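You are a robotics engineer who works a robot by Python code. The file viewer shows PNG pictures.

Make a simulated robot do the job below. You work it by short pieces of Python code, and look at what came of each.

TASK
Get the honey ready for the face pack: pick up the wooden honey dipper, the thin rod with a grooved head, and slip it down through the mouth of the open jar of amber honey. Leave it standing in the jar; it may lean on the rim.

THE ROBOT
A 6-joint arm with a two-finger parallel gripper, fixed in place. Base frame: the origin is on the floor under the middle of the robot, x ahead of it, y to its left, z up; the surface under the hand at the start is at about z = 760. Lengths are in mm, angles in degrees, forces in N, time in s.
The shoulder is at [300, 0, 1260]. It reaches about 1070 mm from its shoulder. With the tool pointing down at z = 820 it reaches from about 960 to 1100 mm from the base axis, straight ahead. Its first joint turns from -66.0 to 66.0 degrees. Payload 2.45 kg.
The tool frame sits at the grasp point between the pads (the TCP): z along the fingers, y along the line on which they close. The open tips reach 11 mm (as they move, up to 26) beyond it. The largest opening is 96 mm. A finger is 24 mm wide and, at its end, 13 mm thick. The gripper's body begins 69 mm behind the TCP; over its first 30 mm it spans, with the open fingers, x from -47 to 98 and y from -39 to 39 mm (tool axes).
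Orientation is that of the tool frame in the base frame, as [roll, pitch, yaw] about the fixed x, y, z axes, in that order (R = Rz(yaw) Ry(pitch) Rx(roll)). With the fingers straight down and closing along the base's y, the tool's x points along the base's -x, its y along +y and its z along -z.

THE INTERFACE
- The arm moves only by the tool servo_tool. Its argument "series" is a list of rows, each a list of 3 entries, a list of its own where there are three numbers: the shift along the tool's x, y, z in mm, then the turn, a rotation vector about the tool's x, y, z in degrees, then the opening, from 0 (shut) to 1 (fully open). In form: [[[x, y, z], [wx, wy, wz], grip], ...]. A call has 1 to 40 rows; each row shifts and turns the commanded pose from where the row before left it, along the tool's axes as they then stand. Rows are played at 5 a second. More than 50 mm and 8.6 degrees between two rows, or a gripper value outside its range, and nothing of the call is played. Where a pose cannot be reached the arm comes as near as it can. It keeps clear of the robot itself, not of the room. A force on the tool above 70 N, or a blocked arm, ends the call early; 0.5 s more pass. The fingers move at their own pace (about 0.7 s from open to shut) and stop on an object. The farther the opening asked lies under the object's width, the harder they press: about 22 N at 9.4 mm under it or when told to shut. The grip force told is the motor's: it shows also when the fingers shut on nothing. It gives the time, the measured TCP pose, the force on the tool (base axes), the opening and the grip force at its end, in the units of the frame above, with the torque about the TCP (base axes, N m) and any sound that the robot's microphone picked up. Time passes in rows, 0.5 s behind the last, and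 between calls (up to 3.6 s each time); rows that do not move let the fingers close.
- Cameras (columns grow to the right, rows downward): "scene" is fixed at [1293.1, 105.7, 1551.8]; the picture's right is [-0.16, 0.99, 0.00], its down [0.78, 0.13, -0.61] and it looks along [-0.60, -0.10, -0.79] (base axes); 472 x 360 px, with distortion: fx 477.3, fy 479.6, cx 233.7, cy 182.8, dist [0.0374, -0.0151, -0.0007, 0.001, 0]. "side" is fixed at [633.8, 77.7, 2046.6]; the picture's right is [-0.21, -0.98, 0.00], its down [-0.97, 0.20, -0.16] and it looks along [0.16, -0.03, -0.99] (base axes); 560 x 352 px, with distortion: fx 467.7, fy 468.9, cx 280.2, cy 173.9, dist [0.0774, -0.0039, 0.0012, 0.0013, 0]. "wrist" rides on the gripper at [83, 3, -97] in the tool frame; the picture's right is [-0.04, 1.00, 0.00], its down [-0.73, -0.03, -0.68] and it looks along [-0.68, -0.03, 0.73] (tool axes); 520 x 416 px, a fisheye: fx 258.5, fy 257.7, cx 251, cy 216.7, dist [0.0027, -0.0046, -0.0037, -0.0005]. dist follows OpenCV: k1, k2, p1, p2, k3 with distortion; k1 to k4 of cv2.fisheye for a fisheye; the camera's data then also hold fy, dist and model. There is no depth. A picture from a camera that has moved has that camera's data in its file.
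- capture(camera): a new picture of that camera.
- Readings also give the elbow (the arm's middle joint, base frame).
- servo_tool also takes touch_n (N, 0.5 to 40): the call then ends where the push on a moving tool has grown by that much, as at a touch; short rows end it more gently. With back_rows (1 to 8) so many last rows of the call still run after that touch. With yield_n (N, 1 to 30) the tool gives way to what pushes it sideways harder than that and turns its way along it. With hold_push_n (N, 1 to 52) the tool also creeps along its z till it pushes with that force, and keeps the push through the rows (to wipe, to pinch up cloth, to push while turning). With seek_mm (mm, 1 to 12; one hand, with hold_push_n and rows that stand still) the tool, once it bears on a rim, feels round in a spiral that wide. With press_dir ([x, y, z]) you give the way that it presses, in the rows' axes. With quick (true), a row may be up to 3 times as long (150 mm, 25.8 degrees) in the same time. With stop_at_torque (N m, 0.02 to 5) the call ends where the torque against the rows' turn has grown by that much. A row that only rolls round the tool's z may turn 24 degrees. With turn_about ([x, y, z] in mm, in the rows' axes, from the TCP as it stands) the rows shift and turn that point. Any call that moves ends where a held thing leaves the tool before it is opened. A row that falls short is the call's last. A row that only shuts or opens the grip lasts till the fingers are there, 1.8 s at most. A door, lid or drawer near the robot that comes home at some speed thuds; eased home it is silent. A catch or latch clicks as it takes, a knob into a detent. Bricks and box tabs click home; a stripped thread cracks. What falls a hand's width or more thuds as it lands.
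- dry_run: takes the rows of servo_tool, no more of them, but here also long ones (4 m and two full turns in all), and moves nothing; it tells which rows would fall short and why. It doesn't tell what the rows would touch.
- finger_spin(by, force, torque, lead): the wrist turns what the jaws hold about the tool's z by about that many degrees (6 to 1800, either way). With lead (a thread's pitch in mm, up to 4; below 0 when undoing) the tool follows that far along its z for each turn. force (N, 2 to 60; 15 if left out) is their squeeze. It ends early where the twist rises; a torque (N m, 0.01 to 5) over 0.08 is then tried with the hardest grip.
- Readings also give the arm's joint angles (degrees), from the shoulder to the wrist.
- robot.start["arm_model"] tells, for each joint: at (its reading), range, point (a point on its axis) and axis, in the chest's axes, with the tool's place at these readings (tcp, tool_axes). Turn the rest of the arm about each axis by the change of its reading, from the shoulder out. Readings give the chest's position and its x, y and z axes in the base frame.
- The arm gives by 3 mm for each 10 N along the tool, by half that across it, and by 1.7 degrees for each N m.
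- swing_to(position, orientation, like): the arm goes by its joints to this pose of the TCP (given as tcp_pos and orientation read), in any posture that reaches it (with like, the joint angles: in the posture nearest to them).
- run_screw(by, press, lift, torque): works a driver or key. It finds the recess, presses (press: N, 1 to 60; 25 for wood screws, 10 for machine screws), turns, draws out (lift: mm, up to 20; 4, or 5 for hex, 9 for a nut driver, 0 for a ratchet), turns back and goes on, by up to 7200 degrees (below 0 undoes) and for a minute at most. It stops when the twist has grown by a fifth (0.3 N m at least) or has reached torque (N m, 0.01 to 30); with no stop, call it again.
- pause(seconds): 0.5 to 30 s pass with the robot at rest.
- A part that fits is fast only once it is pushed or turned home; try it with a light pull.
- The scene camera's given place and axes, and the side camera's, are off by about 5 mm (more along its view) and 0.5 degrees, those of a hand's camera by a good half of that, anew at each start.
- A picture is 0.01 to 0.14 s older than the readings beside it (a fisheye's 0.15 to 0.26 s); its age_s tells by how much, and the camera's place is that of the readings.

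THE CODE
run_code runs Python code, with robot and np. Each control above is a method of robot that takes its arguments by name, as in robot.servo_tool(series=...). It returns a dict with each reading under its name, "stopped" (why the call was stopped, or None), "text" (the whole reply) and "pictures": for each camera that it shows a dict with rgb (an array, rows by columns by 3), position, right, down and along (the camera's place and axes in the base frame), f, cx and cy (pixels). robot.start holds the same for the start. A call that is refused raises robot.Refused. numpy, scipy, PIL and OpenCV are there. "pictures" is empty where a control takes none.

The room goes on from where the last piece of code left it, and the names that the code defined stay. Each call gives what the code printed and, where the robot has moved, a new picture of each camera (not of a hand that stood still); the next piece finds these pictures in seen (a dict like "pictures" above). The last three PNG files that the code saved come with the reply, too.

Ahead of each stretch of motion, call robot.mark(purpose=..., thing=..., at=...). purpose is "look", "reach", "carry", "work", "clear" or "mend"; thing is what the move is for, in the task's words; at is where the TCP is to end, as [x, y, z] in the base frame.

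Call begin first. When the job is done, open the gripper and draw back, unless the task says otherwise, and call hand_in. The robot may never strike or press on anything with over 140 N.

Request:
begin()

```text
The code runs in /workdir/runs/start0.
time: 0.0
tcp_pos: [1022.7, 36.0, 883.8]
orientation: [-179.9, -0.2, 180.0]
force: [-1.2, -0.1, 0.0]
moment: [0.0, 0.0, -0.03]
finger_gap: 95.9
grip_force: 0.0
joint angles: [-2.8, 45.6, 0.0, 69.5, 0.0, -115.0, 2.8]
elbow: [646.0, 16.4, 978.3]
chest position: [302.6, 0.2, 1258.4]
chest axes: [[1.0, 0.0, -0.0021], [0.0, 1.0, -0.0002], [0.0021, 0.0002, 1.0]]
at 0 s; pictures: scene, wrist, side
```

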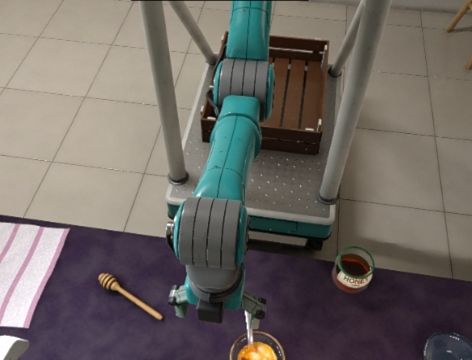

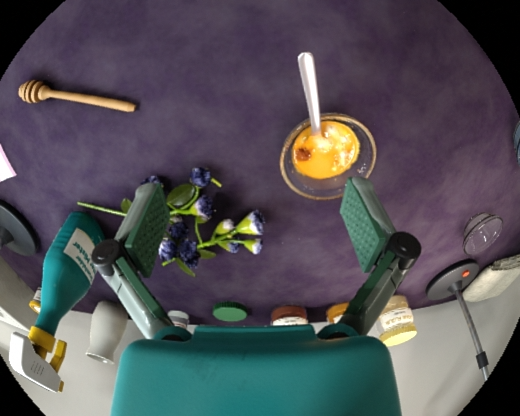

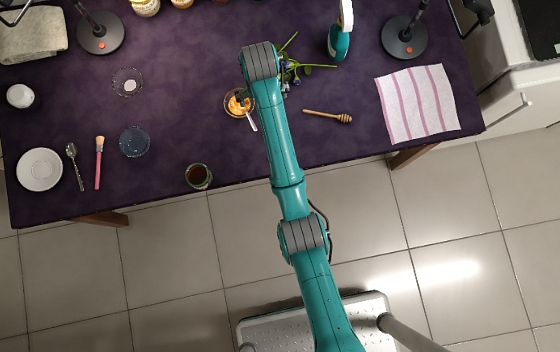

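```python
import cv2, json
from PIL import Image
S=robot.start
print({k:v for k,v in S.items() if k not in('pictures','text')})
for c,p in S['pictures'].items():
    print(c,{k:v for k,v in p.items() if k!='rgb'})
def crop(p,x0,y0,x1,y1,s,name):
    im=Image.fromarray(p['rgb']).crop((x0,y0,x1,y1)).resize(((x1-x0)*s,(y1-y0)*s),Image.BICUBIC); im.save(name)
P=S['pictures']
crop(P['scene'],0,180,472,360,3,'a.png')
crop(P['side'],100,0,420,220,4,'b.png')
crop(P['wrist'],0,0,520,416,2,'c.png')
```

```text
{'stopped': None, 'time': 0.0, 'tcp_pos': [1022.7, 36.0, 883.8], 'orientation': [-179.9, -0.2, 180.0], 'force': [-1.2, -0.1, 0.0], 'moment': [0.0, 0.0, -0.03], 'finger_gap': 95.9, 'grip_force': 0.0, 'joint angles': [-2.8, 45.6, 0.0, 69.5, 0.0, -115.0, 2.8], 'elbow': [646.0, 16.4, 978.3], 'chest position': [302.6, 0.2, 1258.4], 'chest axes': [[1.0, 0.0, -0.0021], [0.0, 1.0, -0.0002], [0.0021, 0.0002, 1.0]], 'arm_model': {'at': [-2.82, 45.57, 0.0, 69.47, -0.01, -114.99, 2.81], 'range': [[-64.0, 64.0], [-84.0, 124.0], [0.0, 0.0], [2.0, 147.0], [-164.0, 164.0], [-115.0, 115.0], [-172.0, 172.0]], 'point': [[-2.8, -0.2, 101.0], [-2.6, -0.2, 1.0], [92.9, 4.5, -92.3], [344.2, 16.9, -280.6], [475.9, 23.4, -264.0], [718.6, 35.3, -149.9], [718.8, 35.3, -219.9]], 'axis': [[0.0021, 0.0002, -1.0], [0.0492, -0.9988, -0.0001], [0.0, 0.0, 0.0], [0.0492, -0.9988, -0.0001], [0.904, 0.0445, 0.4253], [0.0491, -0.9988, 0.0], [0.0031, 0.0001, -1.0]], 'slides': [False, False, False, False, False, False, False], 'tcp': [719.3, 35.3, -371.5], 'tool_axes': [[-1.0, -0.0001, -0.0031], [-0.0001, 1.0, 0.0001], [0.0031, 0.0001, -1.0]]}}
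scene {'position': array([1293.1,  105.7, 1551.8]), 'right': array([-0.1609,  0.987 ,  0.    ]), 'down': array([ 0.7841,  0.1278, -0.6073]), 'along': array([-0.5994, -0.0977, -0.7945]), 'f': 477.3, 'cx': 233.7, 'cy': 182.8, 'fy': 479.6, 'dist': array([ 0.0374, -0.0151, -0.0007,  0.001 ,  0.    ]), 'model': 'radial', 'age_s': 0.028}
wrist {'position': array([939.1,  39.2, 981.6]), 'right': array([0.0404, 0.9992, 0.    ]), 'down': array([ 0.7345, -0.0297,  0.678 ]), 'along': array([ 0.6774, -0.0274, -0.7351]), 'f': 258.5, 'cx': 251.0, 'cy': 216.7, 'fy': 257.7, 'dist': array([ 0.0027, -0.0046, -0.0037, -0.0005]), 'model': 'fisheye', 'age_s': 0.207}
side {'position': array([ 633.8,   77.7, 2046.6]), 'right': array([-0.2063, -0.9785,  0.    ]), 'down': array([-0.9658,  0.2036, -0.1604]), 'along': array([ 0.157 , -0.0331, -0.987 ]), 'f': 467.7, 'cx': 280.2, 'cy': 173.9, 'fy': 468.9, 'dist': array([ 0.0774, -0.0039,  0.0012,  0.0013,  0.    ]), 'model': 'radial', 'age_s': 0.017}
at 0 s; pictures: a.png, b.png, c.png
```

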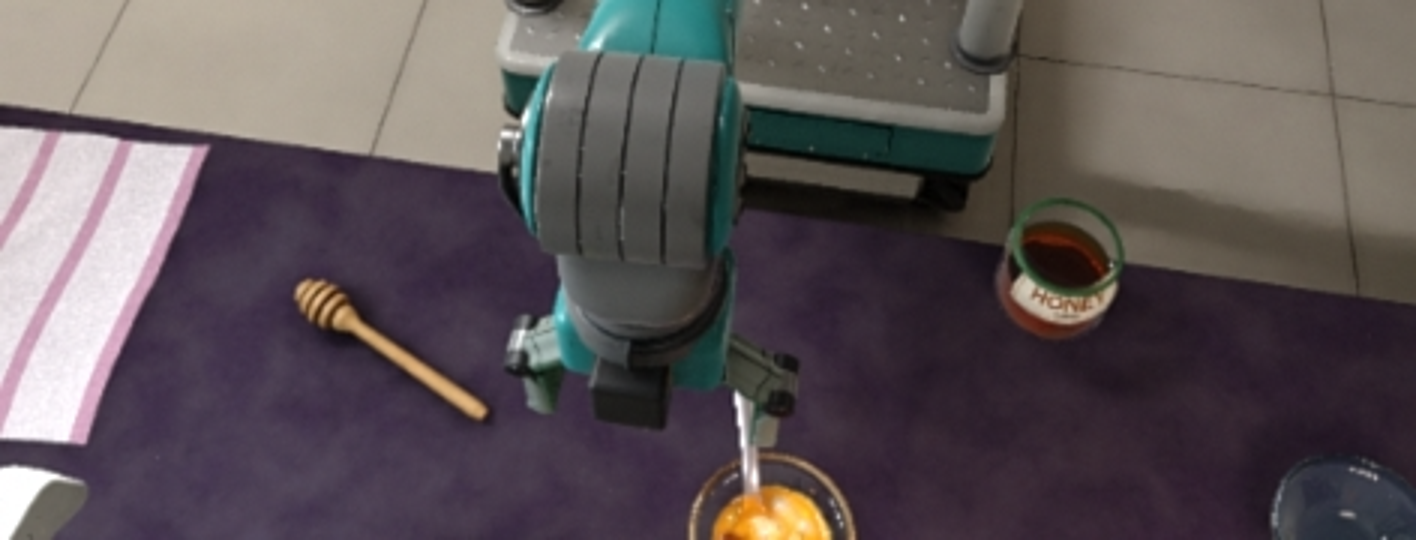

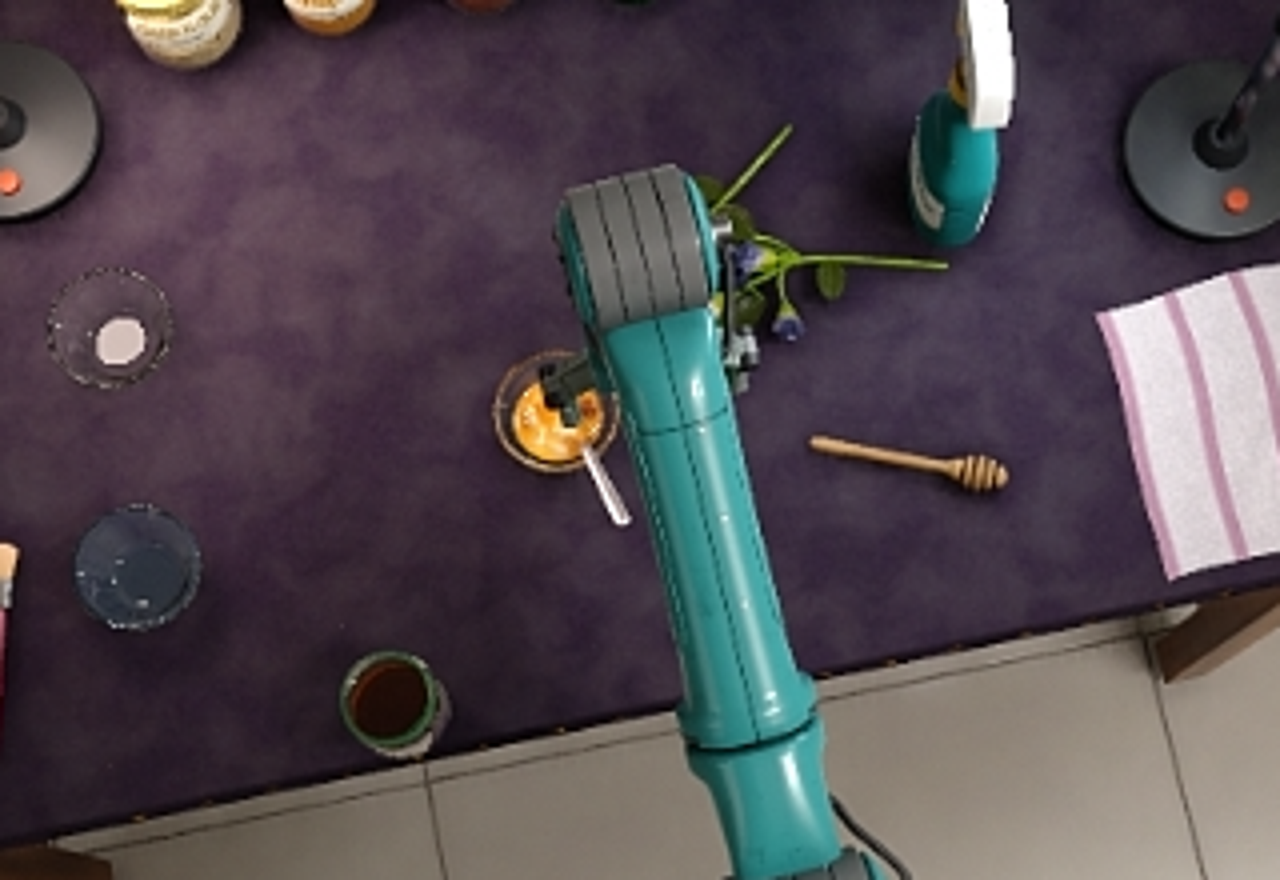

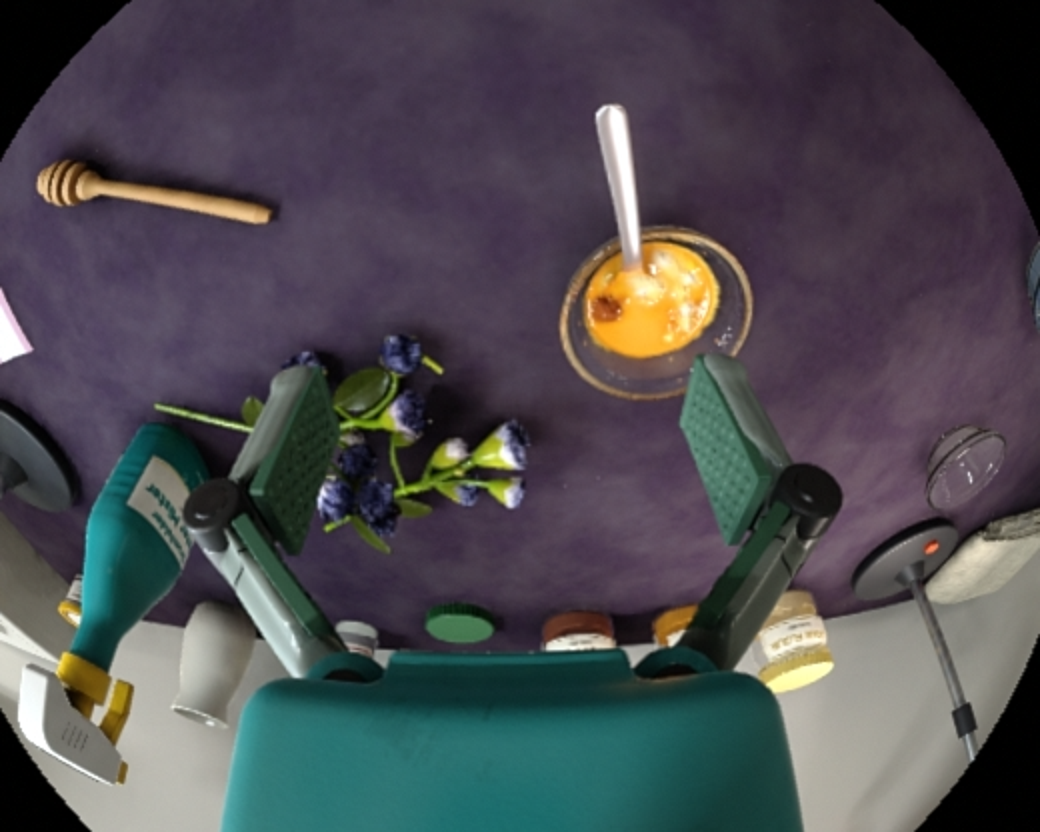

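```python
from scipy.spatial.transform import Rotation as Rot, Slerp
def ray(p,u,v):
    K=np.array([[p['f'],0,p['cx']],[0,p['fy'],p['cy']],[0,0,1.]])
    pt=np.array([[[u,v]]],float)
    if p['model']=='fisheye': n=cv2.fisheye.undistortPoints(pt,K,np.array(p['dist'],float))[0,0]
    else: n=cv2.undistortPoints(pt,K,np.array(p['dist'],float))[0,0]
    d=n[0]*np.array(p['right'])+n[1]*np.array(p['down'])+np.array(p['along'])
    return np.array(p['position'],float),d/np.linalg.norm(d)
def proj(p,X):
    X=np.atleast_2d(np.array(X,float))-np.array(p['position'])
    Xc=np.stack([X@p['right'],X@p['down'],X@p['along']],1)
    K=np.array([[p['f'],0,p['cx']],[0,p['fy'],p['cy']],[0,0,1.]])
    if p['model']=='fisheye':
        r=np.hypot(Xc[:,0],Xc[:,1]); th=np.arctan2(r,Xc[:,2]); k=p['dist']
        td=th*(1+k[0]*th**2+k[1]*th**4+k[2]*th**6+k[3]*th**8)
        return np.stack([p['cx']+p['f']*td*Xc[:,0]/r,p['cy']+p['fy']*td*Xc[:,1]/r],1)
    return cv2.projectPoints(Xc.reshape(-1,1,3),np.zeros(3),np.zeros(3),K,np.array(p['dist'],float))[0][:,0]
def onz(p,u,v,z):
    o,d=ray(p,u,v); return o+d*(z-o[2])/d[2]
def tri(rays):
    A=np.zeros((3,3));b=np.zeros(3)
    for o,d in rays:
        M=np.eye(3)-np.outer(d,d);A+=M;b+=M@o
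    X=np.linalg.solve(A,b)
    return X,[round(float(np.linalg.norm(np.cross(X-o,d))),1) for o,d in rays]
def zoom(p,x0,y0,x1,y1,s):
    return Image.fromarray(p['rgb']).crop((x0,y0,x1,y1)).resize(((x1-x0)*s,(y1-y0)*s),Image.BICUBIC)
def row(ims,name):
    W=sum(i.width for i in ims);H=max(i.height for i in ims);o=Image.new('RGB',(W,H));x=0
    for i in ims:o.paste(i,(x,0));x+=i.width
    o.save(name)
row([zoom(P['scene'],90,260,170,330,8),zoom(P['side'],295,90,365,145,10)],'a.png')
row([zoom(P['scene'],325,240,385,300,12),zoom(P['side'],175,155,225,200,14)],'b.png')
row([zoom(P['wrist'],10,65,150,125,10)],'c.png')
```

```text
at 0 s; pictures: a.png, b.png, c.png
```

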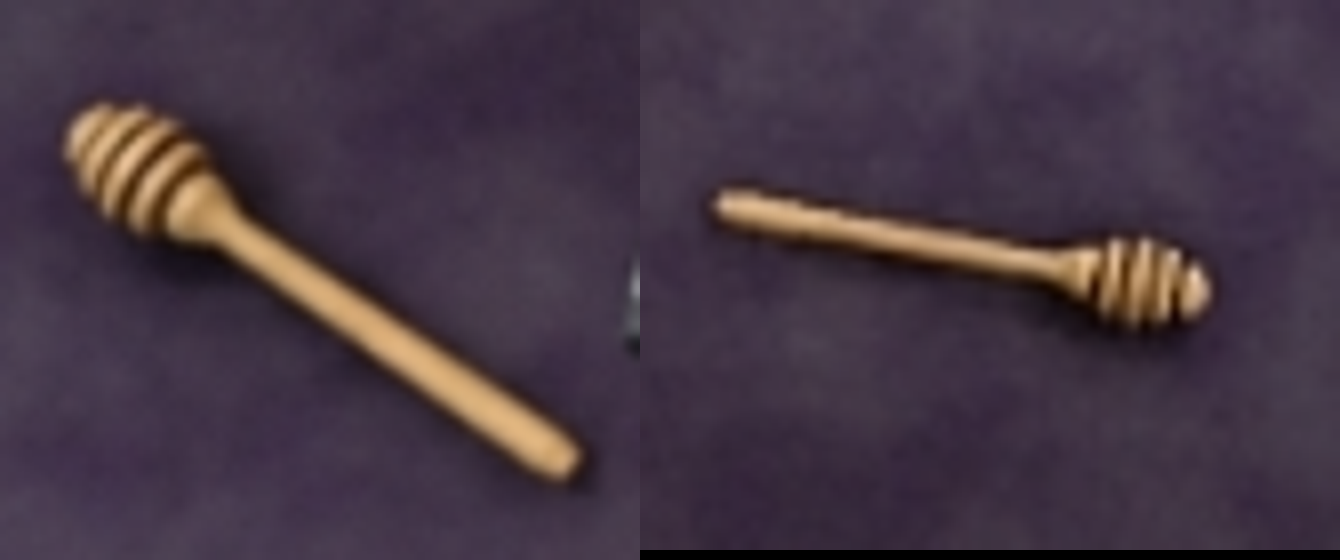

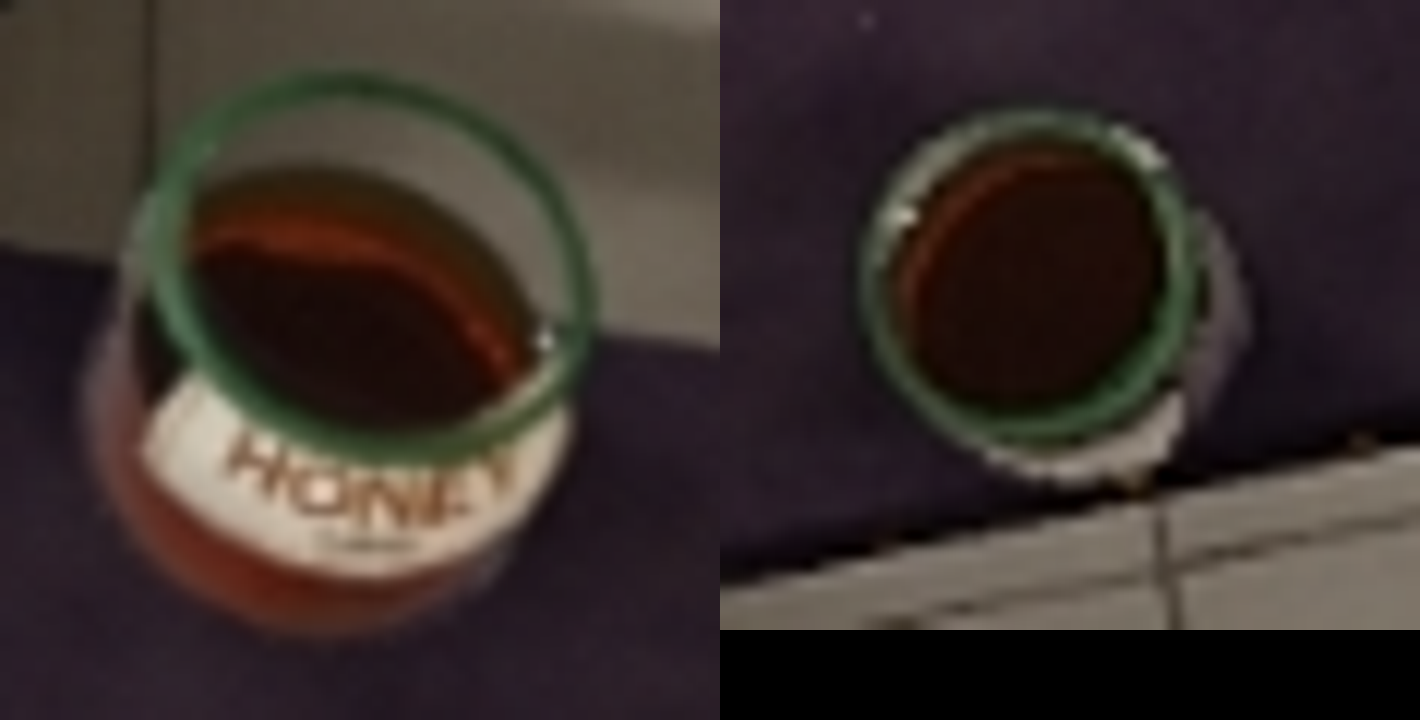

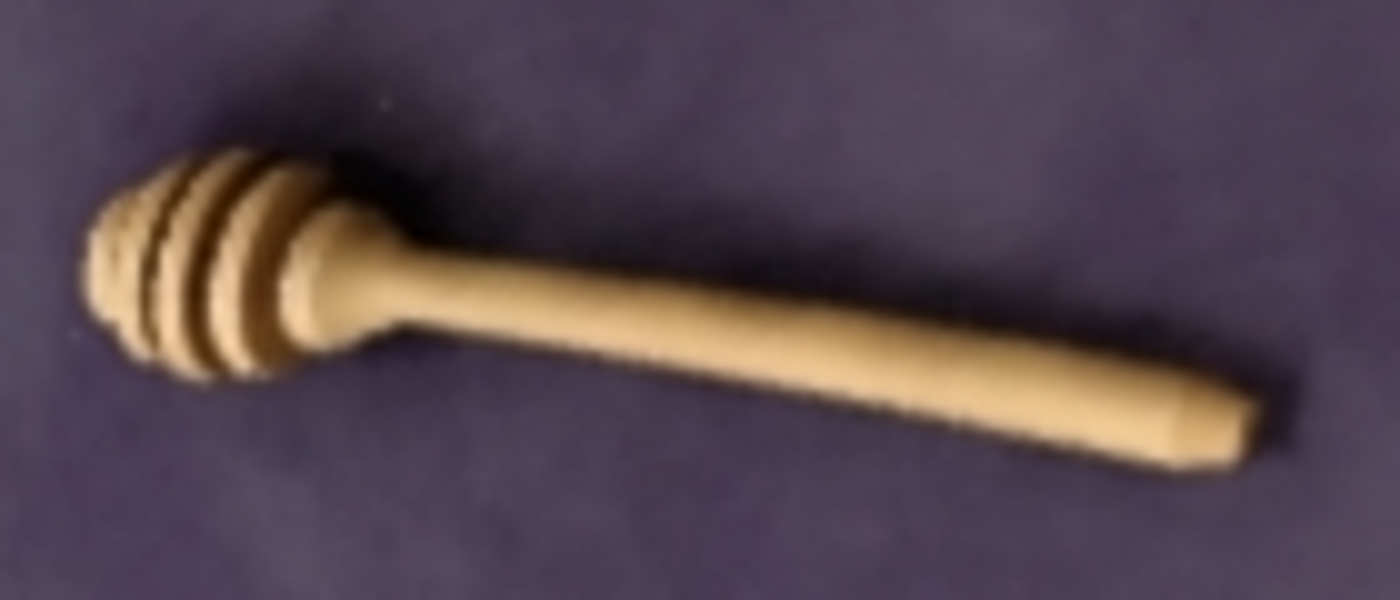

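```python
def px(x0,y0,s,u,v,off=0): return (x0+(u-off)/s-0.5, y0+v/s-0.5)
pts={
'tail':dict(scene=px(90,260,8,572,468),side=px(295,90,10,714,204,640),wrist=px(10,65,10,1250,434)),
'head':dict(scene=px(90,260,8,145,172),side=px(295,90,10,1141,282,640),wrist=px(10,65,10,230,266)),
'tip':dict(scene=px(90,260,8,74,128),side=px(295,90,10,1211,294,640),wrist=px(10,65,10,88,250)),
'rim':dict(scene=px(325,240,12,372,268),side=px(175,155,14,1032,278,720)),
}
X={}
for k,v in pts.items():
    X[k],e=tri([ray(P[c],*uv) for c,uv in v.items()]); print(k,X[k].round(1),e)
    for c,uv in v.items(): print('   ',c,onz(P[c],*uv,{'tail':765,'head':772,'tip':772,'rim':840}[k]).round(1))
print(np.linalg.norm(X['tail']-X['tip']))
zr=X['rim'][2]
for u,v in [(145,245),(598,300),(340,68),(400,466)]: print(onz(P['scene'],*px(325,240,12,u,v),zr).round(1))
for u,v in [(860,280),(1202,270),(1040,108),(1030,446)]: print(onz(P['side'],*px(175,155,14,u,v,720),zr).round(1))
print('bottom front', onz(P['scene'],*px(325,240,12,320,645),760).round(1), onz(P['scene'],*px(325,240,12,80,400),760).round(1))
```

```text
tail [1002.8  -66.1  765.7] [1.7, 3.3, 3.7]
    scene [1004.1  -66.9  765. ]
    side [1004.4  -63.3  765. ]
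    wrist [1000.1  -68.8  765. ]
head [ 954.5 -175.5  774.1] [2.4, 1.1, 3.0]
    scene [ 956.1 -175.8  772. ]
    side [ 955.4 -174.9  772. ]
    wrist [ 952.1 -180.1  772. ]
tip [ 946.5 -193.8  776.3] [3.5, 1.5, 4.2]
    scene [ 948.4 -194.8  772. ]
    side [ 947.9 -193.2  772. ]
    wrist [ 943. -202.  772.]
rim [873.5 251.1 818.3] [2.4, 2.4]
    scene [886.  244.3 840. ]
    side [869.5 250.4 840. ]
139.92747138193678
[875.1 216.6 818.3]
[873.4 280.1 818.3]
[841.4 243.8 818.3]
[904.  252.6 818.3]
[880.1 285.3 818.3]
[868.6 221.8 818.3]
[905.6 246.2 818.3]
[842.3 259.6 818.3]
bottom front [904.  252.7 760. ] [870.  216.5 760. ]
at 0 s; pictures: none, as the robot has not moved
```

```python
from scipy.optimize import least_squares
AM=S['arm_model']; CP=np.array(S['chest position']); CA=np.array(S['chest axes']).T
def fk(q,allp=False):
    R=np.eye(3);t=np.zeros(3);pts=[]
    for i in range(7):
        a=np.array(AM['axis'][i]);p=np.array(AM['point'][i])
        pts.append(CP+CA@(R@p+t))
        if np.linalg.norm(a)<.5: continue
        Ri=Rot.from_rotvec(a/np.linalg.norm(a)*np.radians(q[i]-AM['at'][i])).as_matrix()
        t=R@(p-Ri@p)+t;R=R@Ri
    pos=CP+CA@(R@np.array(AM['tcp'])+t);Rt=CA@R@np.array(AM['tool_axes']).T
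    return (pos,Rt,pts) if allp else (pos,Rt)
def ik(pos,R,q0):
    idx=[0,1,3,4,5,6]
    def f(x):
        q=np.zeros(7);q[idx]=x;p,Rq=fk(q)
        return np.r_[p-pos,300*Rot.from_matrix(Rq@R.T).as_rotvec()]
    r=least_squares(f,np.array(q0,float)[idx]);q=np.zeros(7);q[idx]=r.x
    return q,np.linalg.norm(r.fun)
q0=np.array(AM['at'])
print(fk(q0))
def unit(v): v=np.array(v,float);return v/np.linalg.norm(v)
def Rgrasp(h,al):
    h=unit([h[0],h[1],0]);a=np.radians(al);dn=np.array([0,0,-1.])
    z=dn*np.cos(a)+h*np.sin(a);x=h*np.cos(a)-dn*np.sin(a)
    return np.stack([x,np.cross(z,x),z],1)
def Rjar(az,tilt):
    o=np.array([np.cos(np.radians(az)),np.sin(np.radians(az)),0]);return Rgrasp(-o,-tilt)
h=unit(X['head']-X['tail']);g=X['tail']+35*h
for al in (0,5,10,20):
    R=Rgrasp(h,al)
    for up in (0,40,70,100):
        p=g-20*R[:,2]+[0,0,up];q,e=ik(p,R,q0);print(al,up,p.round(),q.round(1),round(e,2))
J=np.array([873.5,251,819])
for az in (23,45,66):
  for tilt,off,z in ((80,0,945),(80,0,872),(60,35,935),(50,45,862)):
    R=Rjar(az,tilt);o=np.array([np.cos(np.radians(az)),np.sin(np.radians(az)),0])
    p=np.array([J[0],J[1],z])+o*off-20*R[:,2];q,e=ik(p,R,[-20,60,0,90,0,-50,0]);print(az,tilt,p.round(),q.round(1),round(e,2),fk(q,1)[2][3].round(),fk(q,1)[2][5].round())
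# surroundings
for n,(c,u,v,z) in dict(edge1=('scene',300,258,760),edge2=('side',230,185,760),spoon=('side',255.5,130.5,820),flower=('side',297,82,775),spray=('side',339,55,760),bowl=('side',239,103,800)).items(): print(n,onz(P[c],u,v,z).round())
print('spoon end',tri([ray(P['side'],255,130),ray(P['wrist'],305.5,53)]))
print('spray top',tri([ray(P['side'],347,30),ray(P['wrist'],14,335)]))
```

```text
(array([1021.11985,   35.4257 ,  885.38241]), array([[-1.00000651e+00, -9.97900000e-05,  1.00000000e-03],
       [-1.00620000e-04,  1.00000002e+00, -1.00000000e-04],
       [-9.99980000e-04, -9.97900000e-05, -1.00000653e+00]]))
0 0 [989. -98. 788.] [   8.1   37.9    0.    69.1   -0.  -107.   -74.3] 0.0
0 40 [989. -98. 828.] [   8.1   39.3    0.    72.5   -0.  -111.8  -74.3] 0.0
0 70 [989. -98. 858.] [   8.1   40.6    0.    74.6   -0.  -115.3  -74.3] 0.0
0 100 [989. -98. 888.] [   8.1   42.2    0.    76.4   -0.  -118.6  -74.3] 0.0
5 0 [989. -96. 788.] [   6.4   38.8    0.    67.4   -5.  -107.6  -74.1] 0.0
5 40 [989. -96. 828.] [   6.4   40.1    0.    70.9   -5.2 -112.4  -74.5] 0.0
5 70 [989. -96. 858.] [   6.4   41.4    0.    73.1   -5.3 -115.9  -74.9] 0.0
5 100 [989. -96. 888.] [   6.4   42.9    0.    74.9   -5.5 -119.2  -75.2] 0.0
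10 0 [990. -95. 788.] [   4.8   39.7    0.    65.3   -9.9 -108.1  -73.8] 0.0
10 40 [990. -95. 828.] [   4.8   41.     0.    68.9  -10.3 -112.9  -74.8] 0.0
10 70 [990. -95. 858.] [   4.8   42.2    0.    71.2  -10.6 -116.3  -75.4] 0.0
10 100 [990. -95. 888.] [   4.8   43.6    0.    73.   -10.9 -119.5  -76.1] 0.0
20 0 [991. -92. 787.] [   1.8   41.8    0.    59.9  -19.5 -108.5  -73.1] 0.0
20 40 [991. -92. 827.] [   1.8   42.8    0.    64.   -20.2 -113.2  -74.9] 0.0
20 70 [991. -92. 857.] [   1.8   43.8    0.    66.5  -20.8 -116.5  -76.3] 0.0
20 100 [991. -92. 887.] [   1.8   45.1    0.    68.6  -21.4 -119.7  -77.7] 0.0
23 80 [855. 243. 948.] [-24.   -1.3   0.  123.1  -1.5 -41.9   1.3] 0.0 [328.  13. 813.] [654. 158. 987.]
23 80 [855. 243. 875.] [-24.   -4.7   0.  115.5  -2.  -30.8   1.9] 0.0 [304.   2. 812.] [654. 158. 914.]
23 60 [890. 258. 945.] [-23.9  11.    0.  119.6  -0.8 -70.6   0.7] 0.0 [414.  51. 830.] [ 713.  183. 1056.]
23 50 [901. 263. 875.] [-23.8  12.2   0.  111.4  -0.7 -73.6   0.7] 0.0 [423.  54. 833.] [ 745.  196. 1017.]
45 80 [860. 237. 948.] [-11.5   1.9   0.  119.6  43.3 -52.4 -36.4] 0.0 [354.  11. 816.] [705.  83. 987.]
45 80 [860. 237. 875.] [-11.5  -1.5   0.  112.1  50.2 -44.9 -46.9] 0.0 [329.   6. 813.] [705.  83. 914.]
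45 60 [886. 264. 945.] [-15.8  12.8   0.  117.1  25.9 -74.9 -22.8] 0.0 [433.  38. 834.] [ 750.  128. 1056.]
45 50 [894. 272. 875.] [-17.8  13.6   0.  109.4  21.1 -77.3 -23.2] 0.0 [438.  44. 836.] [ 774.  152. 1017.]
66 80 [865. 233. 948.] [ -4.    9.6   0.  110.1  66.4 -71.6 -54. ] 0.0 [414.   8. 827.] [777.  34. 987.]
66 80 [865. 233. 875.] [ -4.    6.6   0.  102.8  70.  -67.7 -64.2] 0.0 [392.   6. 822.] [777.  34. 914.]
66 60 [881. 267. 945.] [-10.4  17.5   0.  110.1  45.8 -85.3 -41. ] 0.0 [470.  31. 847.] [ 803.   92. 1056.]
66 50 [886. 278. 875.] [-13.4  17.4   0.  103.9  37.6 -86.4 -42.8] 0.0 [468.  40. 847.] [ 817.  123. 1017.]
edge1 [849. 158. 760.]
edge2 [837. 177. 760.]
spoon [958.  77. 820.]
flower [1084.  -66.  775.]
spray [1143. -203.  760.]
bowl [1049.  107.  800.]
spoon end (array([961.23536668,  76.23585091, 804.49217502]), [3.5, 3.5])
spray top (array([1123.94939377, -198.27834005,  947.53129756]), [4.6, 4.6])
at 0 s; pictures: none, as the robot has not moved
```

```python
def pose(r): return np.array(r['tcp_pos'],float),Rot.from_euler('xyz',r['orientation'],degrees=True).as_matrix()
def rows_from(p0,R0,path):
    out=[];p,R=p0,R0
    for pn,Rn,gp in path:
        out.append([(R.T@(pn-p)).round(3).tolist(),np.degrees(Rot.from_matrix(R.T@Rn).as_rotvec()).round(3).tolist(),float(round(gp,3))]);p,R=pn,Rn
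    return out
def bez(C,s):
    C=[np.array(c,float) for c in C]
    while len(C)>1: C=[a+(b-a)*s for a,b in zip(C[:-1],C[1:])]
    return C[0]
def ease(t): t=np.clip(t,0,1);return t*t*(3-2*t)
def slerp(R0,R1,s): return R0@Rot.from_rotvec(Rot.from_matrix(R0.T@R1).as_rotvec()*s).as_matrix()
def check(path,q):
    for p,R,gp in path:
        q,e=ik(p,R,q);print(p.round(),q.round(1),round(e,1),round(gp,2))
def steps(rows): return max(np.linalg.norm(r[0]) for r in rows),max(np.linalg.norm(r[1]) for r in rows)
p0,R0=pose(S)
Rg=Rgrasp(h,4); pg=g-20*Rg[:,2]; pre=pg-42*Rg[:,2]
N=13
path=[(bez([p0,[1012,-60,872],pre],ease(i/N)),slerp(R0,Rg,ease(i/N)),1-0.58*ease(i/N)) for i in range(1,N+1)]
rows=rows_from(p0,R0,path);check(path,q0);print(steps(rows))
d=robot.dry_run(series=rows);print(d['text'])
```

```text
[1022.   33.  883.] [-2.600e+00  4.580e+01  0.000e+00  6.870e+01 -1.000e-01 -1.148e+02
  1.500e+00] 0.0 0.99
[1021.   24.  882.] [  -2.    45.6    0.    68.9   -0.3 -114.9   -2.3] 0.0 0.96
[1020.   11.  880.] [  -1.    45.4    0.    69.1   -0.5 -115.1   -8.1] 0.0 0.92
[1017.   -4.  877.] [ 1.000e-01  4.500e+01  0.000e+00  6.930e+01 -8.000e-01 -1.151e+02
 -1.540e+01] 0.0 0.87
[1014.  -21.  873.] [   1.3   44.6    0.    69.5   -1.2 -115.1  -23.6] 0.0 0.81
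[1011.  -37.  867.] [   2.5   44.     0.    69.7   -1.7 -115.   -32.4] 0.0 0.74
[1007.  -52.  861.] [   3.6   43.4    0.    69.9   -2.2 -114.7  -41.3] 0.0 0.68
[1003.  -65.  854.] [   4.5   42.7    0.    70.1   -2.7 -114.3  -49.9] 0.0 0.61
[1000.  -76.  847.] [   5.3   42.     0.    70.4   -3.2 -113.8  -57.7] 0.0 0.55
[996. -84. 841.] [   5.8   41.3    0.    70.7   -3.6 -113.3  -64.4] 0.0 0.5
[993. -90. 835.] [   6.2   40.7    0.    70.9   -3.9 -112.9  -69.6] 0.0 0.46
[991. -93. 831.] [   6.5   40.3    0.    71.1   -4.1 -112.6  -73. ] 0.0 0.43
[990. -94. 830.] [   6.5   40.2    0.    71.2   -4.1 -112.5  -74.3] 0.0 0.42
(np.float64(17.374711652283615), np.float64(7.631265360344901))
every row is in reach
at 0 s; pictures: scene, wrist, side
```

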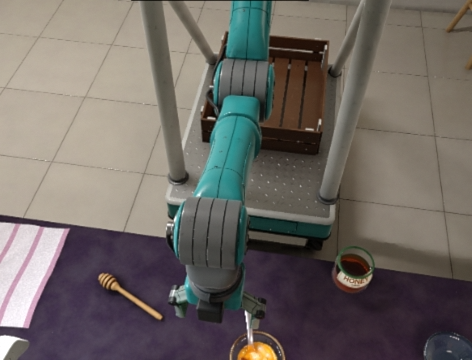

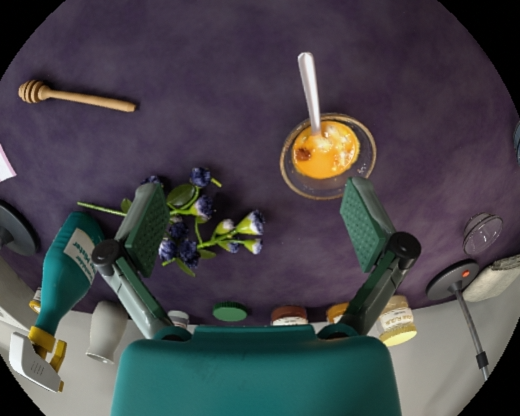

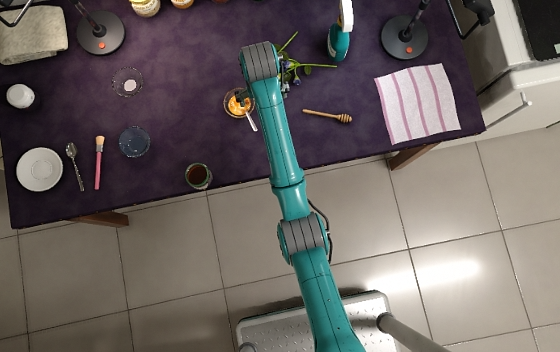

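```python
np.set_printoptions(suppress=True)
robot.mark(purpose="reach",thing="wooden honey dipper",at=pg.round(1).tolist())
r1=robot.servo_tool(series=rows);print(r1['text'])
cmd=(path[-1][0],path[-1][1])
W1=robot.capture(camera='wrist')['pictures']['wrist']
def draw(p,pts,s,name,box=None):
    box=box or (0,0,p['rgb'].shape[1],p['rgb'].shape[0])
    im=np.array(zoom(p,*box,s))
    if len(pts):
      for u,v in proj(p,pts): cv2.circle(im,(int(round((u+.5-box[0])*s)),int(round((v+.5-box[1])*s))),2,(0,255,255),-1)
    im=Image.fromarray(im)
    if name: im.save(name)
    return im
draw(W1,[X['tail'],X['head'],X['tip'],g],4,'a.png',(130,0,390,290))
```

```text
time: 3.7
tcp_pos: [989.6, -95.4, 831.5]
orientation: [-179.8, -3.8, -113.6]
force: [0.2, 0.2, 0.2]
moment: [-0.01, 0.01, 0.01]
finger_gap: 41.3
grip_force: 0.2
joint angles: [6.6, 39.8, 0.0, 72.3, -3.9, -112.9, -74.4]
elbow: [615.3, -35.3, 944.7]
joints allow a turn about the tool's z of: [240.0, -90.0]
chest position: [302.5, -0.0, 1258.4]
chest axes: [[1.0, 0.0, -0.002], [0.0, 1.0, 0.0], [0.002, 0.0, 1.0]]
at 4 s; pictures: scene, wrist, side, a.png
```

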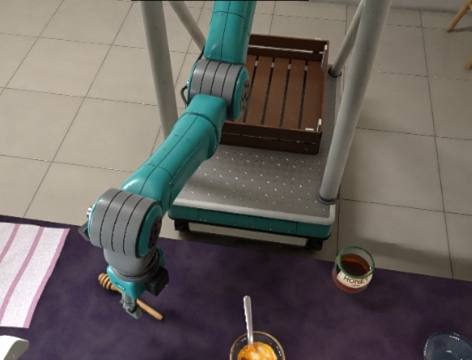

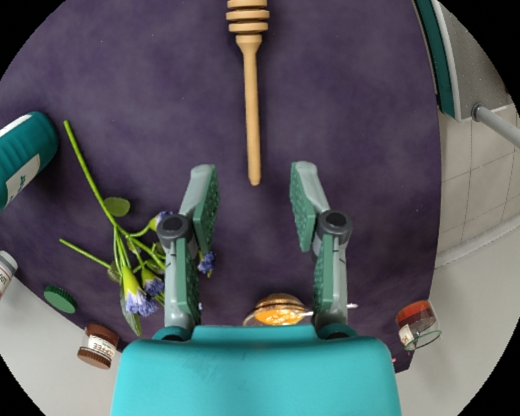

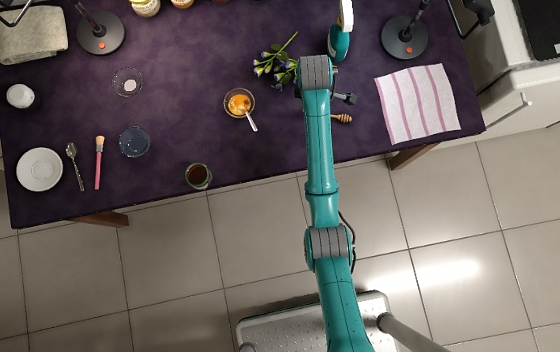

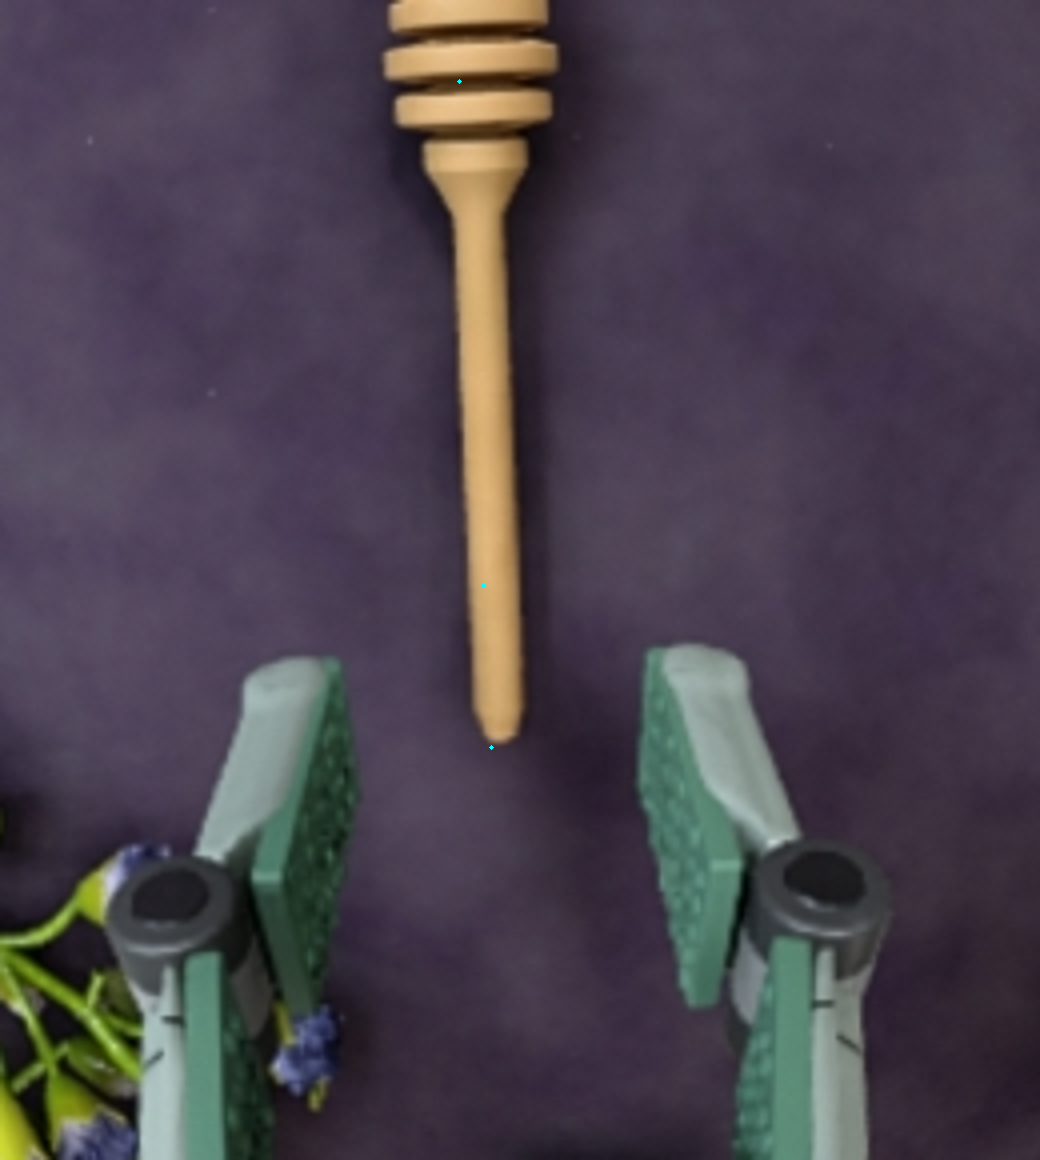

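```python
P1=dict(seen)
t1=px(130,0,4,499,738);h1=px(130,0,4,471,70)
print('tail',tri([ray(P['wrist'],*pts['tail']['wrist']),ray(W1,*t1)]))
print('head',tri([ray(P['wrist'],*pts['head']['wrist']),ray(W1,*h1)]))
print('neck',tri([ray(P['wrist'],*px(10,65,10,410,286)),ray(W1,*px(130,0,4,479,213))]))
p1,R1=pose(r1)
# pad tip corners in the tool frame
for uv,sg in ((px(130,0,4,338,659),-1),(px(130,0,4,646,650),1),(px(130,0,4,360,795),-1),(px(130,0,4,638,780),1),(px(130,0,4,280,878),-1),(px(130,0,4,712,865),1)):
    o,d=ray(W1,*uv);o=R1.T@(o-p1);d=R1.T@d
    print((o+d*(sg*41.3/2-o[1])/d[1]).round(1))
row([zoom(W1,385,290,455,360,10),zoom(P1['scene'],325,240,385,300,12)],'a.png')
row([zoom(P1['scene'],90,250,180,330,8),zoom(P1['side'],290,60,370,140,8)],'b.png')
```

```text
tail (array([999.89316355, -67.92815495, 766.86123609]), [0.3, 0.3])
head (array([ 952.05436128, -176.33373195,  775.58106974]), [0.2, 0.2])
neck (array([ 961.55784777, -155.74909176,  771.44478637]), [0.4, 0.4])
[  4.7 -20.6  30.2]
[15.8 20.6 11.1]
[-21.7 -20.6  31.5]
[-4.7 20.6 11.4]
[  8.7 -20.6 -20.1]
[ 21.   20.6 -33.4]
at 4 s; pictures: a.png, b.png
```

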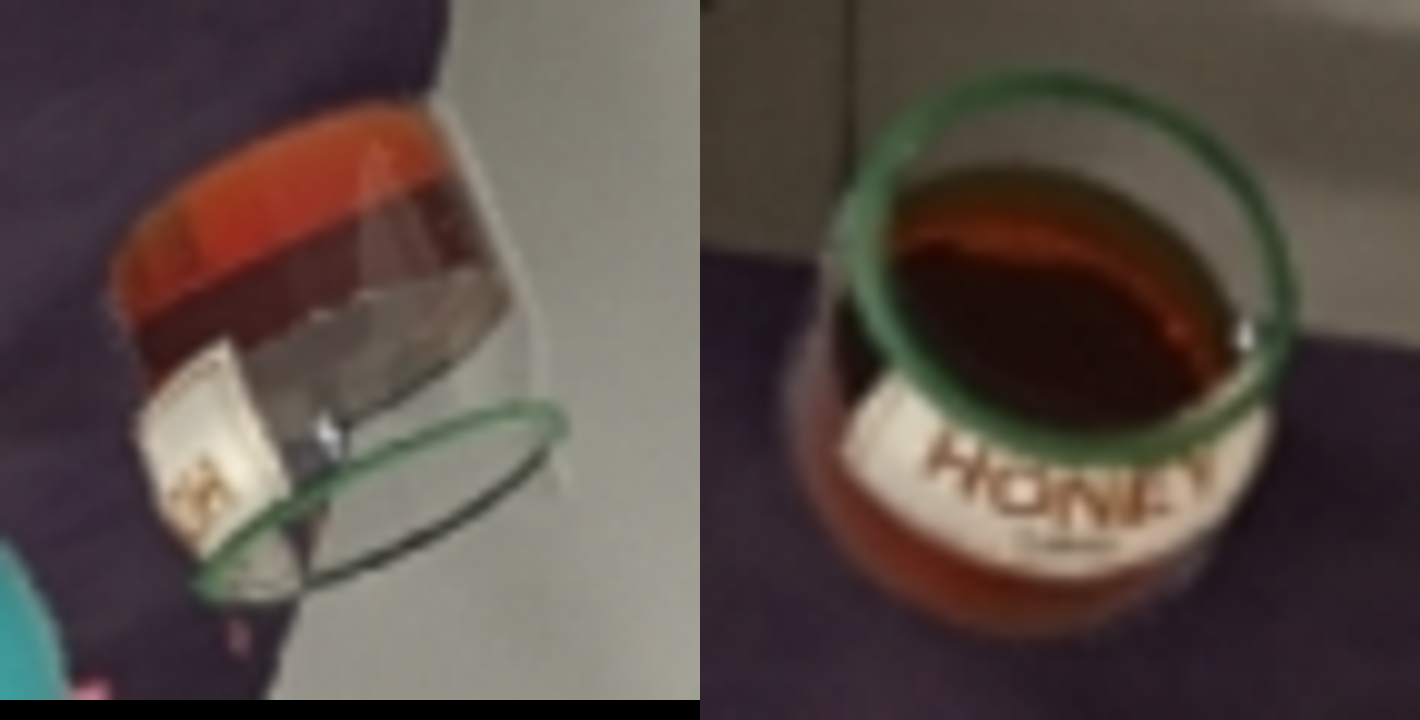

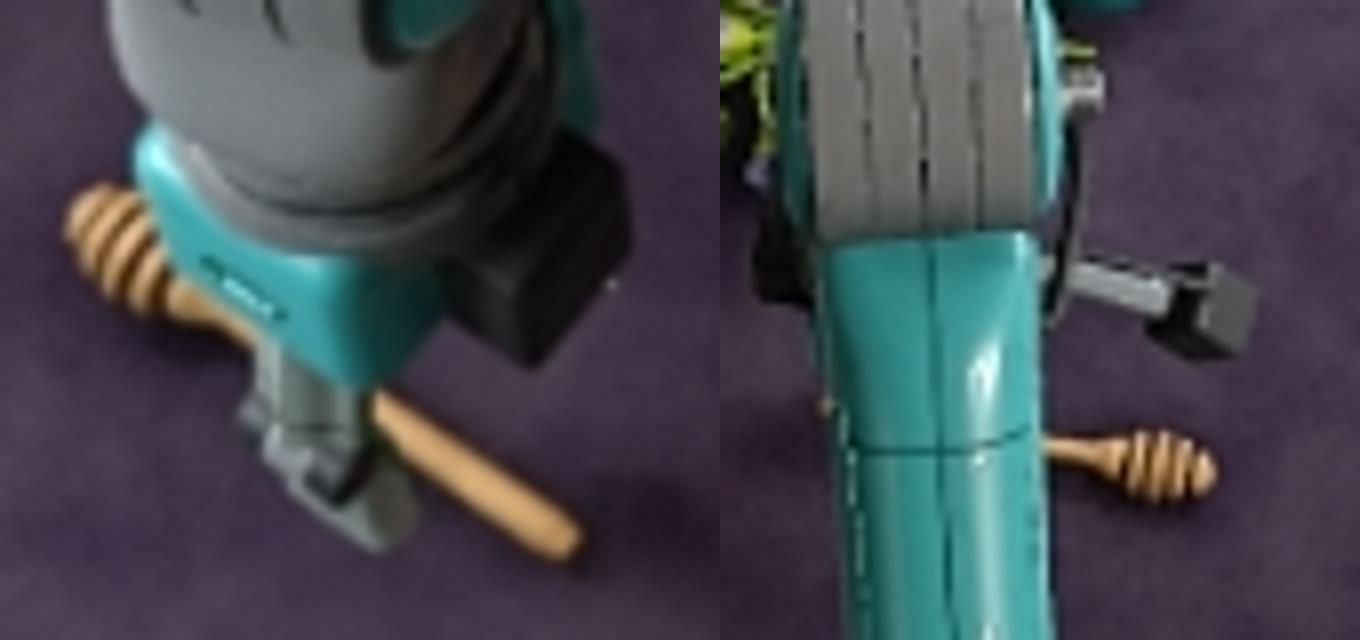

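```python
pg=np.array([988.0,-98.0,789.0])
N=6
path=[(p1+(pg-p1)*ease(i/N),R1,0.42-0.12*i/N) for i in range(1,N+1)]+[(pg,R1,0.0),(pg,R1,0.0),(pg,R1,0.0)]
robot.mark(purpose="reach",thing="wooden honey dipper",at=pg.tolist())
r2=robot.servo_tool(series=rows_from(p1,R1,path));print(r2['text'])
W2=robot.capture(camera='wrist')['pictures']['wrist'];C2=robot.capture(camera='scene')['pictures']['scene']
row([zoom(W2,180,0,330,300,3),zoom(C2,90,250,180,330,8)],'a.png')
```

```text
time: 6.3
tcp_pos: [989.4, -97.2, 787.2]
orientation: [-179.8, -3.6, -113.7]
force: [0.5, 1.0, -0.3]
mean force: [0.02, -0.32, -0.2]
moment: [-0.01, 0.0, 0.01]
finger_gap: 8.2
grip_force: 22.4
joint angles: [6.9, 38.1, 0.0, 68.9, -3.7, -107.6, -74.3]
elbow: [603.4, -38.2, 935.8]
joints allow a turn about the tool's z of: [240.0, -90.0]
chest position: [302.5, -0.0, 1258.4]
chest axes: [[1.0, 0.0, -0.002], [0.0, 1.0, 0.0], [0.002, 0.0, 1.0]]
at 6 s; pictures: scene, wrist, side, a.png
```

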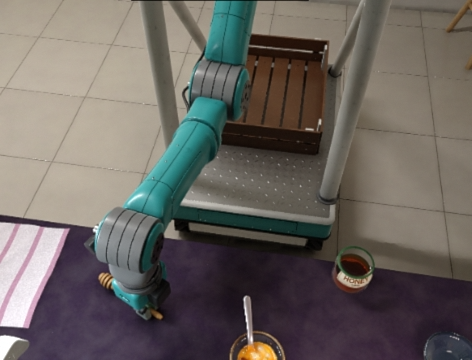

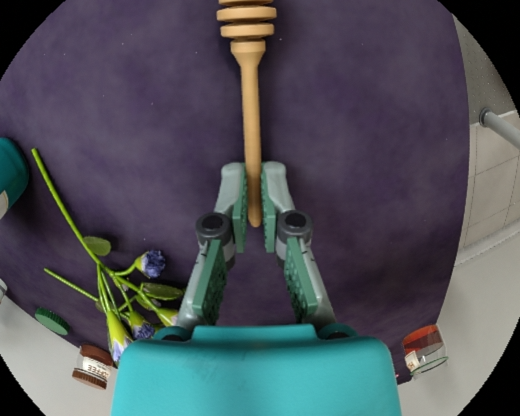

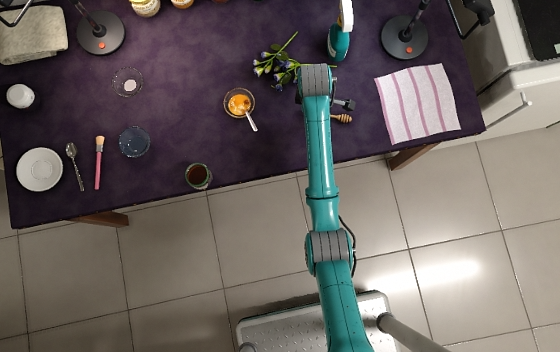

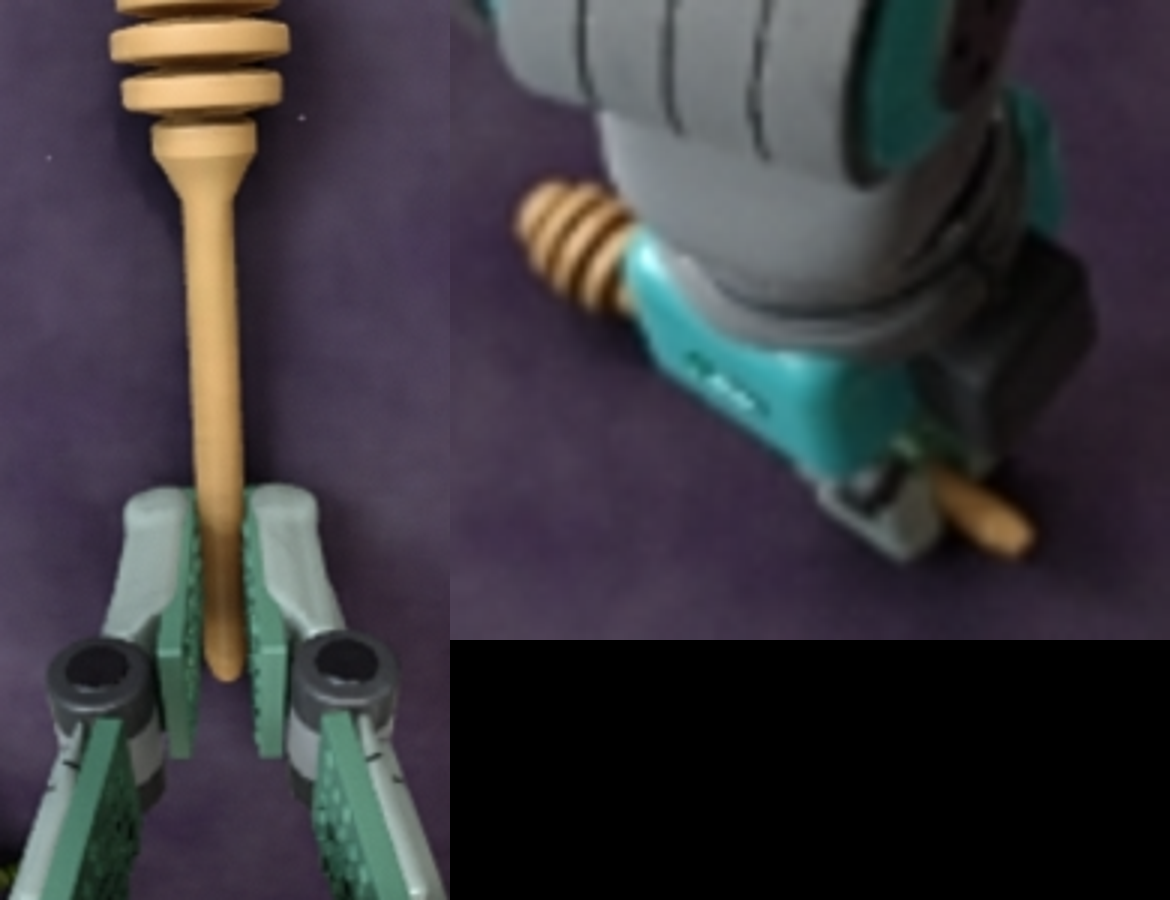

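```python
p2,R2=pose(r2)
tailW=np.array([1001.8,-67.8,766.]);headW=np.array([953.8,-176.3,774.]);
print('tool frame',R2.T@(tailW-p2),R2.T@(headW-p2))
# rim points (mid line of the green band)
rimpx={
 'scene':(P['scene'],[px(325,240,12,u,v) for u,v in [(160,240),(205,140),(340,82),(470,118),(560,210),(584,300),(540,400),(400,450),(270,412),(190,335)]]),
 'side':(P['side'],[px(175,155,14,u,v,720) for u,v in [(872,280),(918,168),(1040,120),(1148,168),(1188,270),(1140,385),(1030,432),(918,392)]]),
 'W1':(W1,[px(385,290,10,u,v) for u,v in [(200,587),(260,522),(350,468),(450,428),(530,410),(562,422),(530,466),(440,530),(340,574),(250,596)]])}
def rimres(x,keys):
    out=[]
    for k in keys:
        p,uv=rimpx[k];a=np.linspace(0,2*np.pi,720)
        c=proj(p,np.stack([x[0]+x[3]*np.cos(a),x[1]+x[3]*np.sin(a),x[2]+0*a],1))
        sc=np.linalg.norm(p['position']-x[:3])/p['f']
        out+=[np.min(np.linalg.norm(c-q,axis=1))*sc for q in np.array(uv)]
    return out
for keys in (['scene','side'],['scene','W1'],['side','W1'],list(rimpx)):
    r=least_squares(rimres,[873,251,819,30],args=(keys,),diff_step=1e-4);print(keys,r.x.round(1),np.sqrt(np.mean(r.fun**2)).round(2))
def circ(c,r,z,n=36): a=np.linspace(0,2*np.pi,n,endpoint=False);return np.stack([c[0]+r*np.cos(a),c[1]+r*np.sin(a),z+0*a],1)
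x=r.x;pp=np.r_[circ(x,x[3],x[2]),circ(x,33,761)]
row([draw(W1,pp,8,None,(385,290,455,360)),draw(P['scene'],pp,9,None,(325,240,385,300)),draw(P['side'],pp,10,None,(175,155,225,200))],'a.png')
```

```text
tool frame [-33.17283518   0.52990859  19.15312514] [85.738259    0.86851125 18.61737447]
['scene', 'side'] [873.7 250.6 819.6  29.6] 2.0
['scene', 'W1'] [872.3 248.1 819.6  29.7] 1.04
['side', 'W1'] [872.2 253.2 819.   30.4] 1.5
['scene', 'side', 'W1'] [872.6 250.5 819.2  29.9] 1.93
at 6 s; pictures: a.png
```

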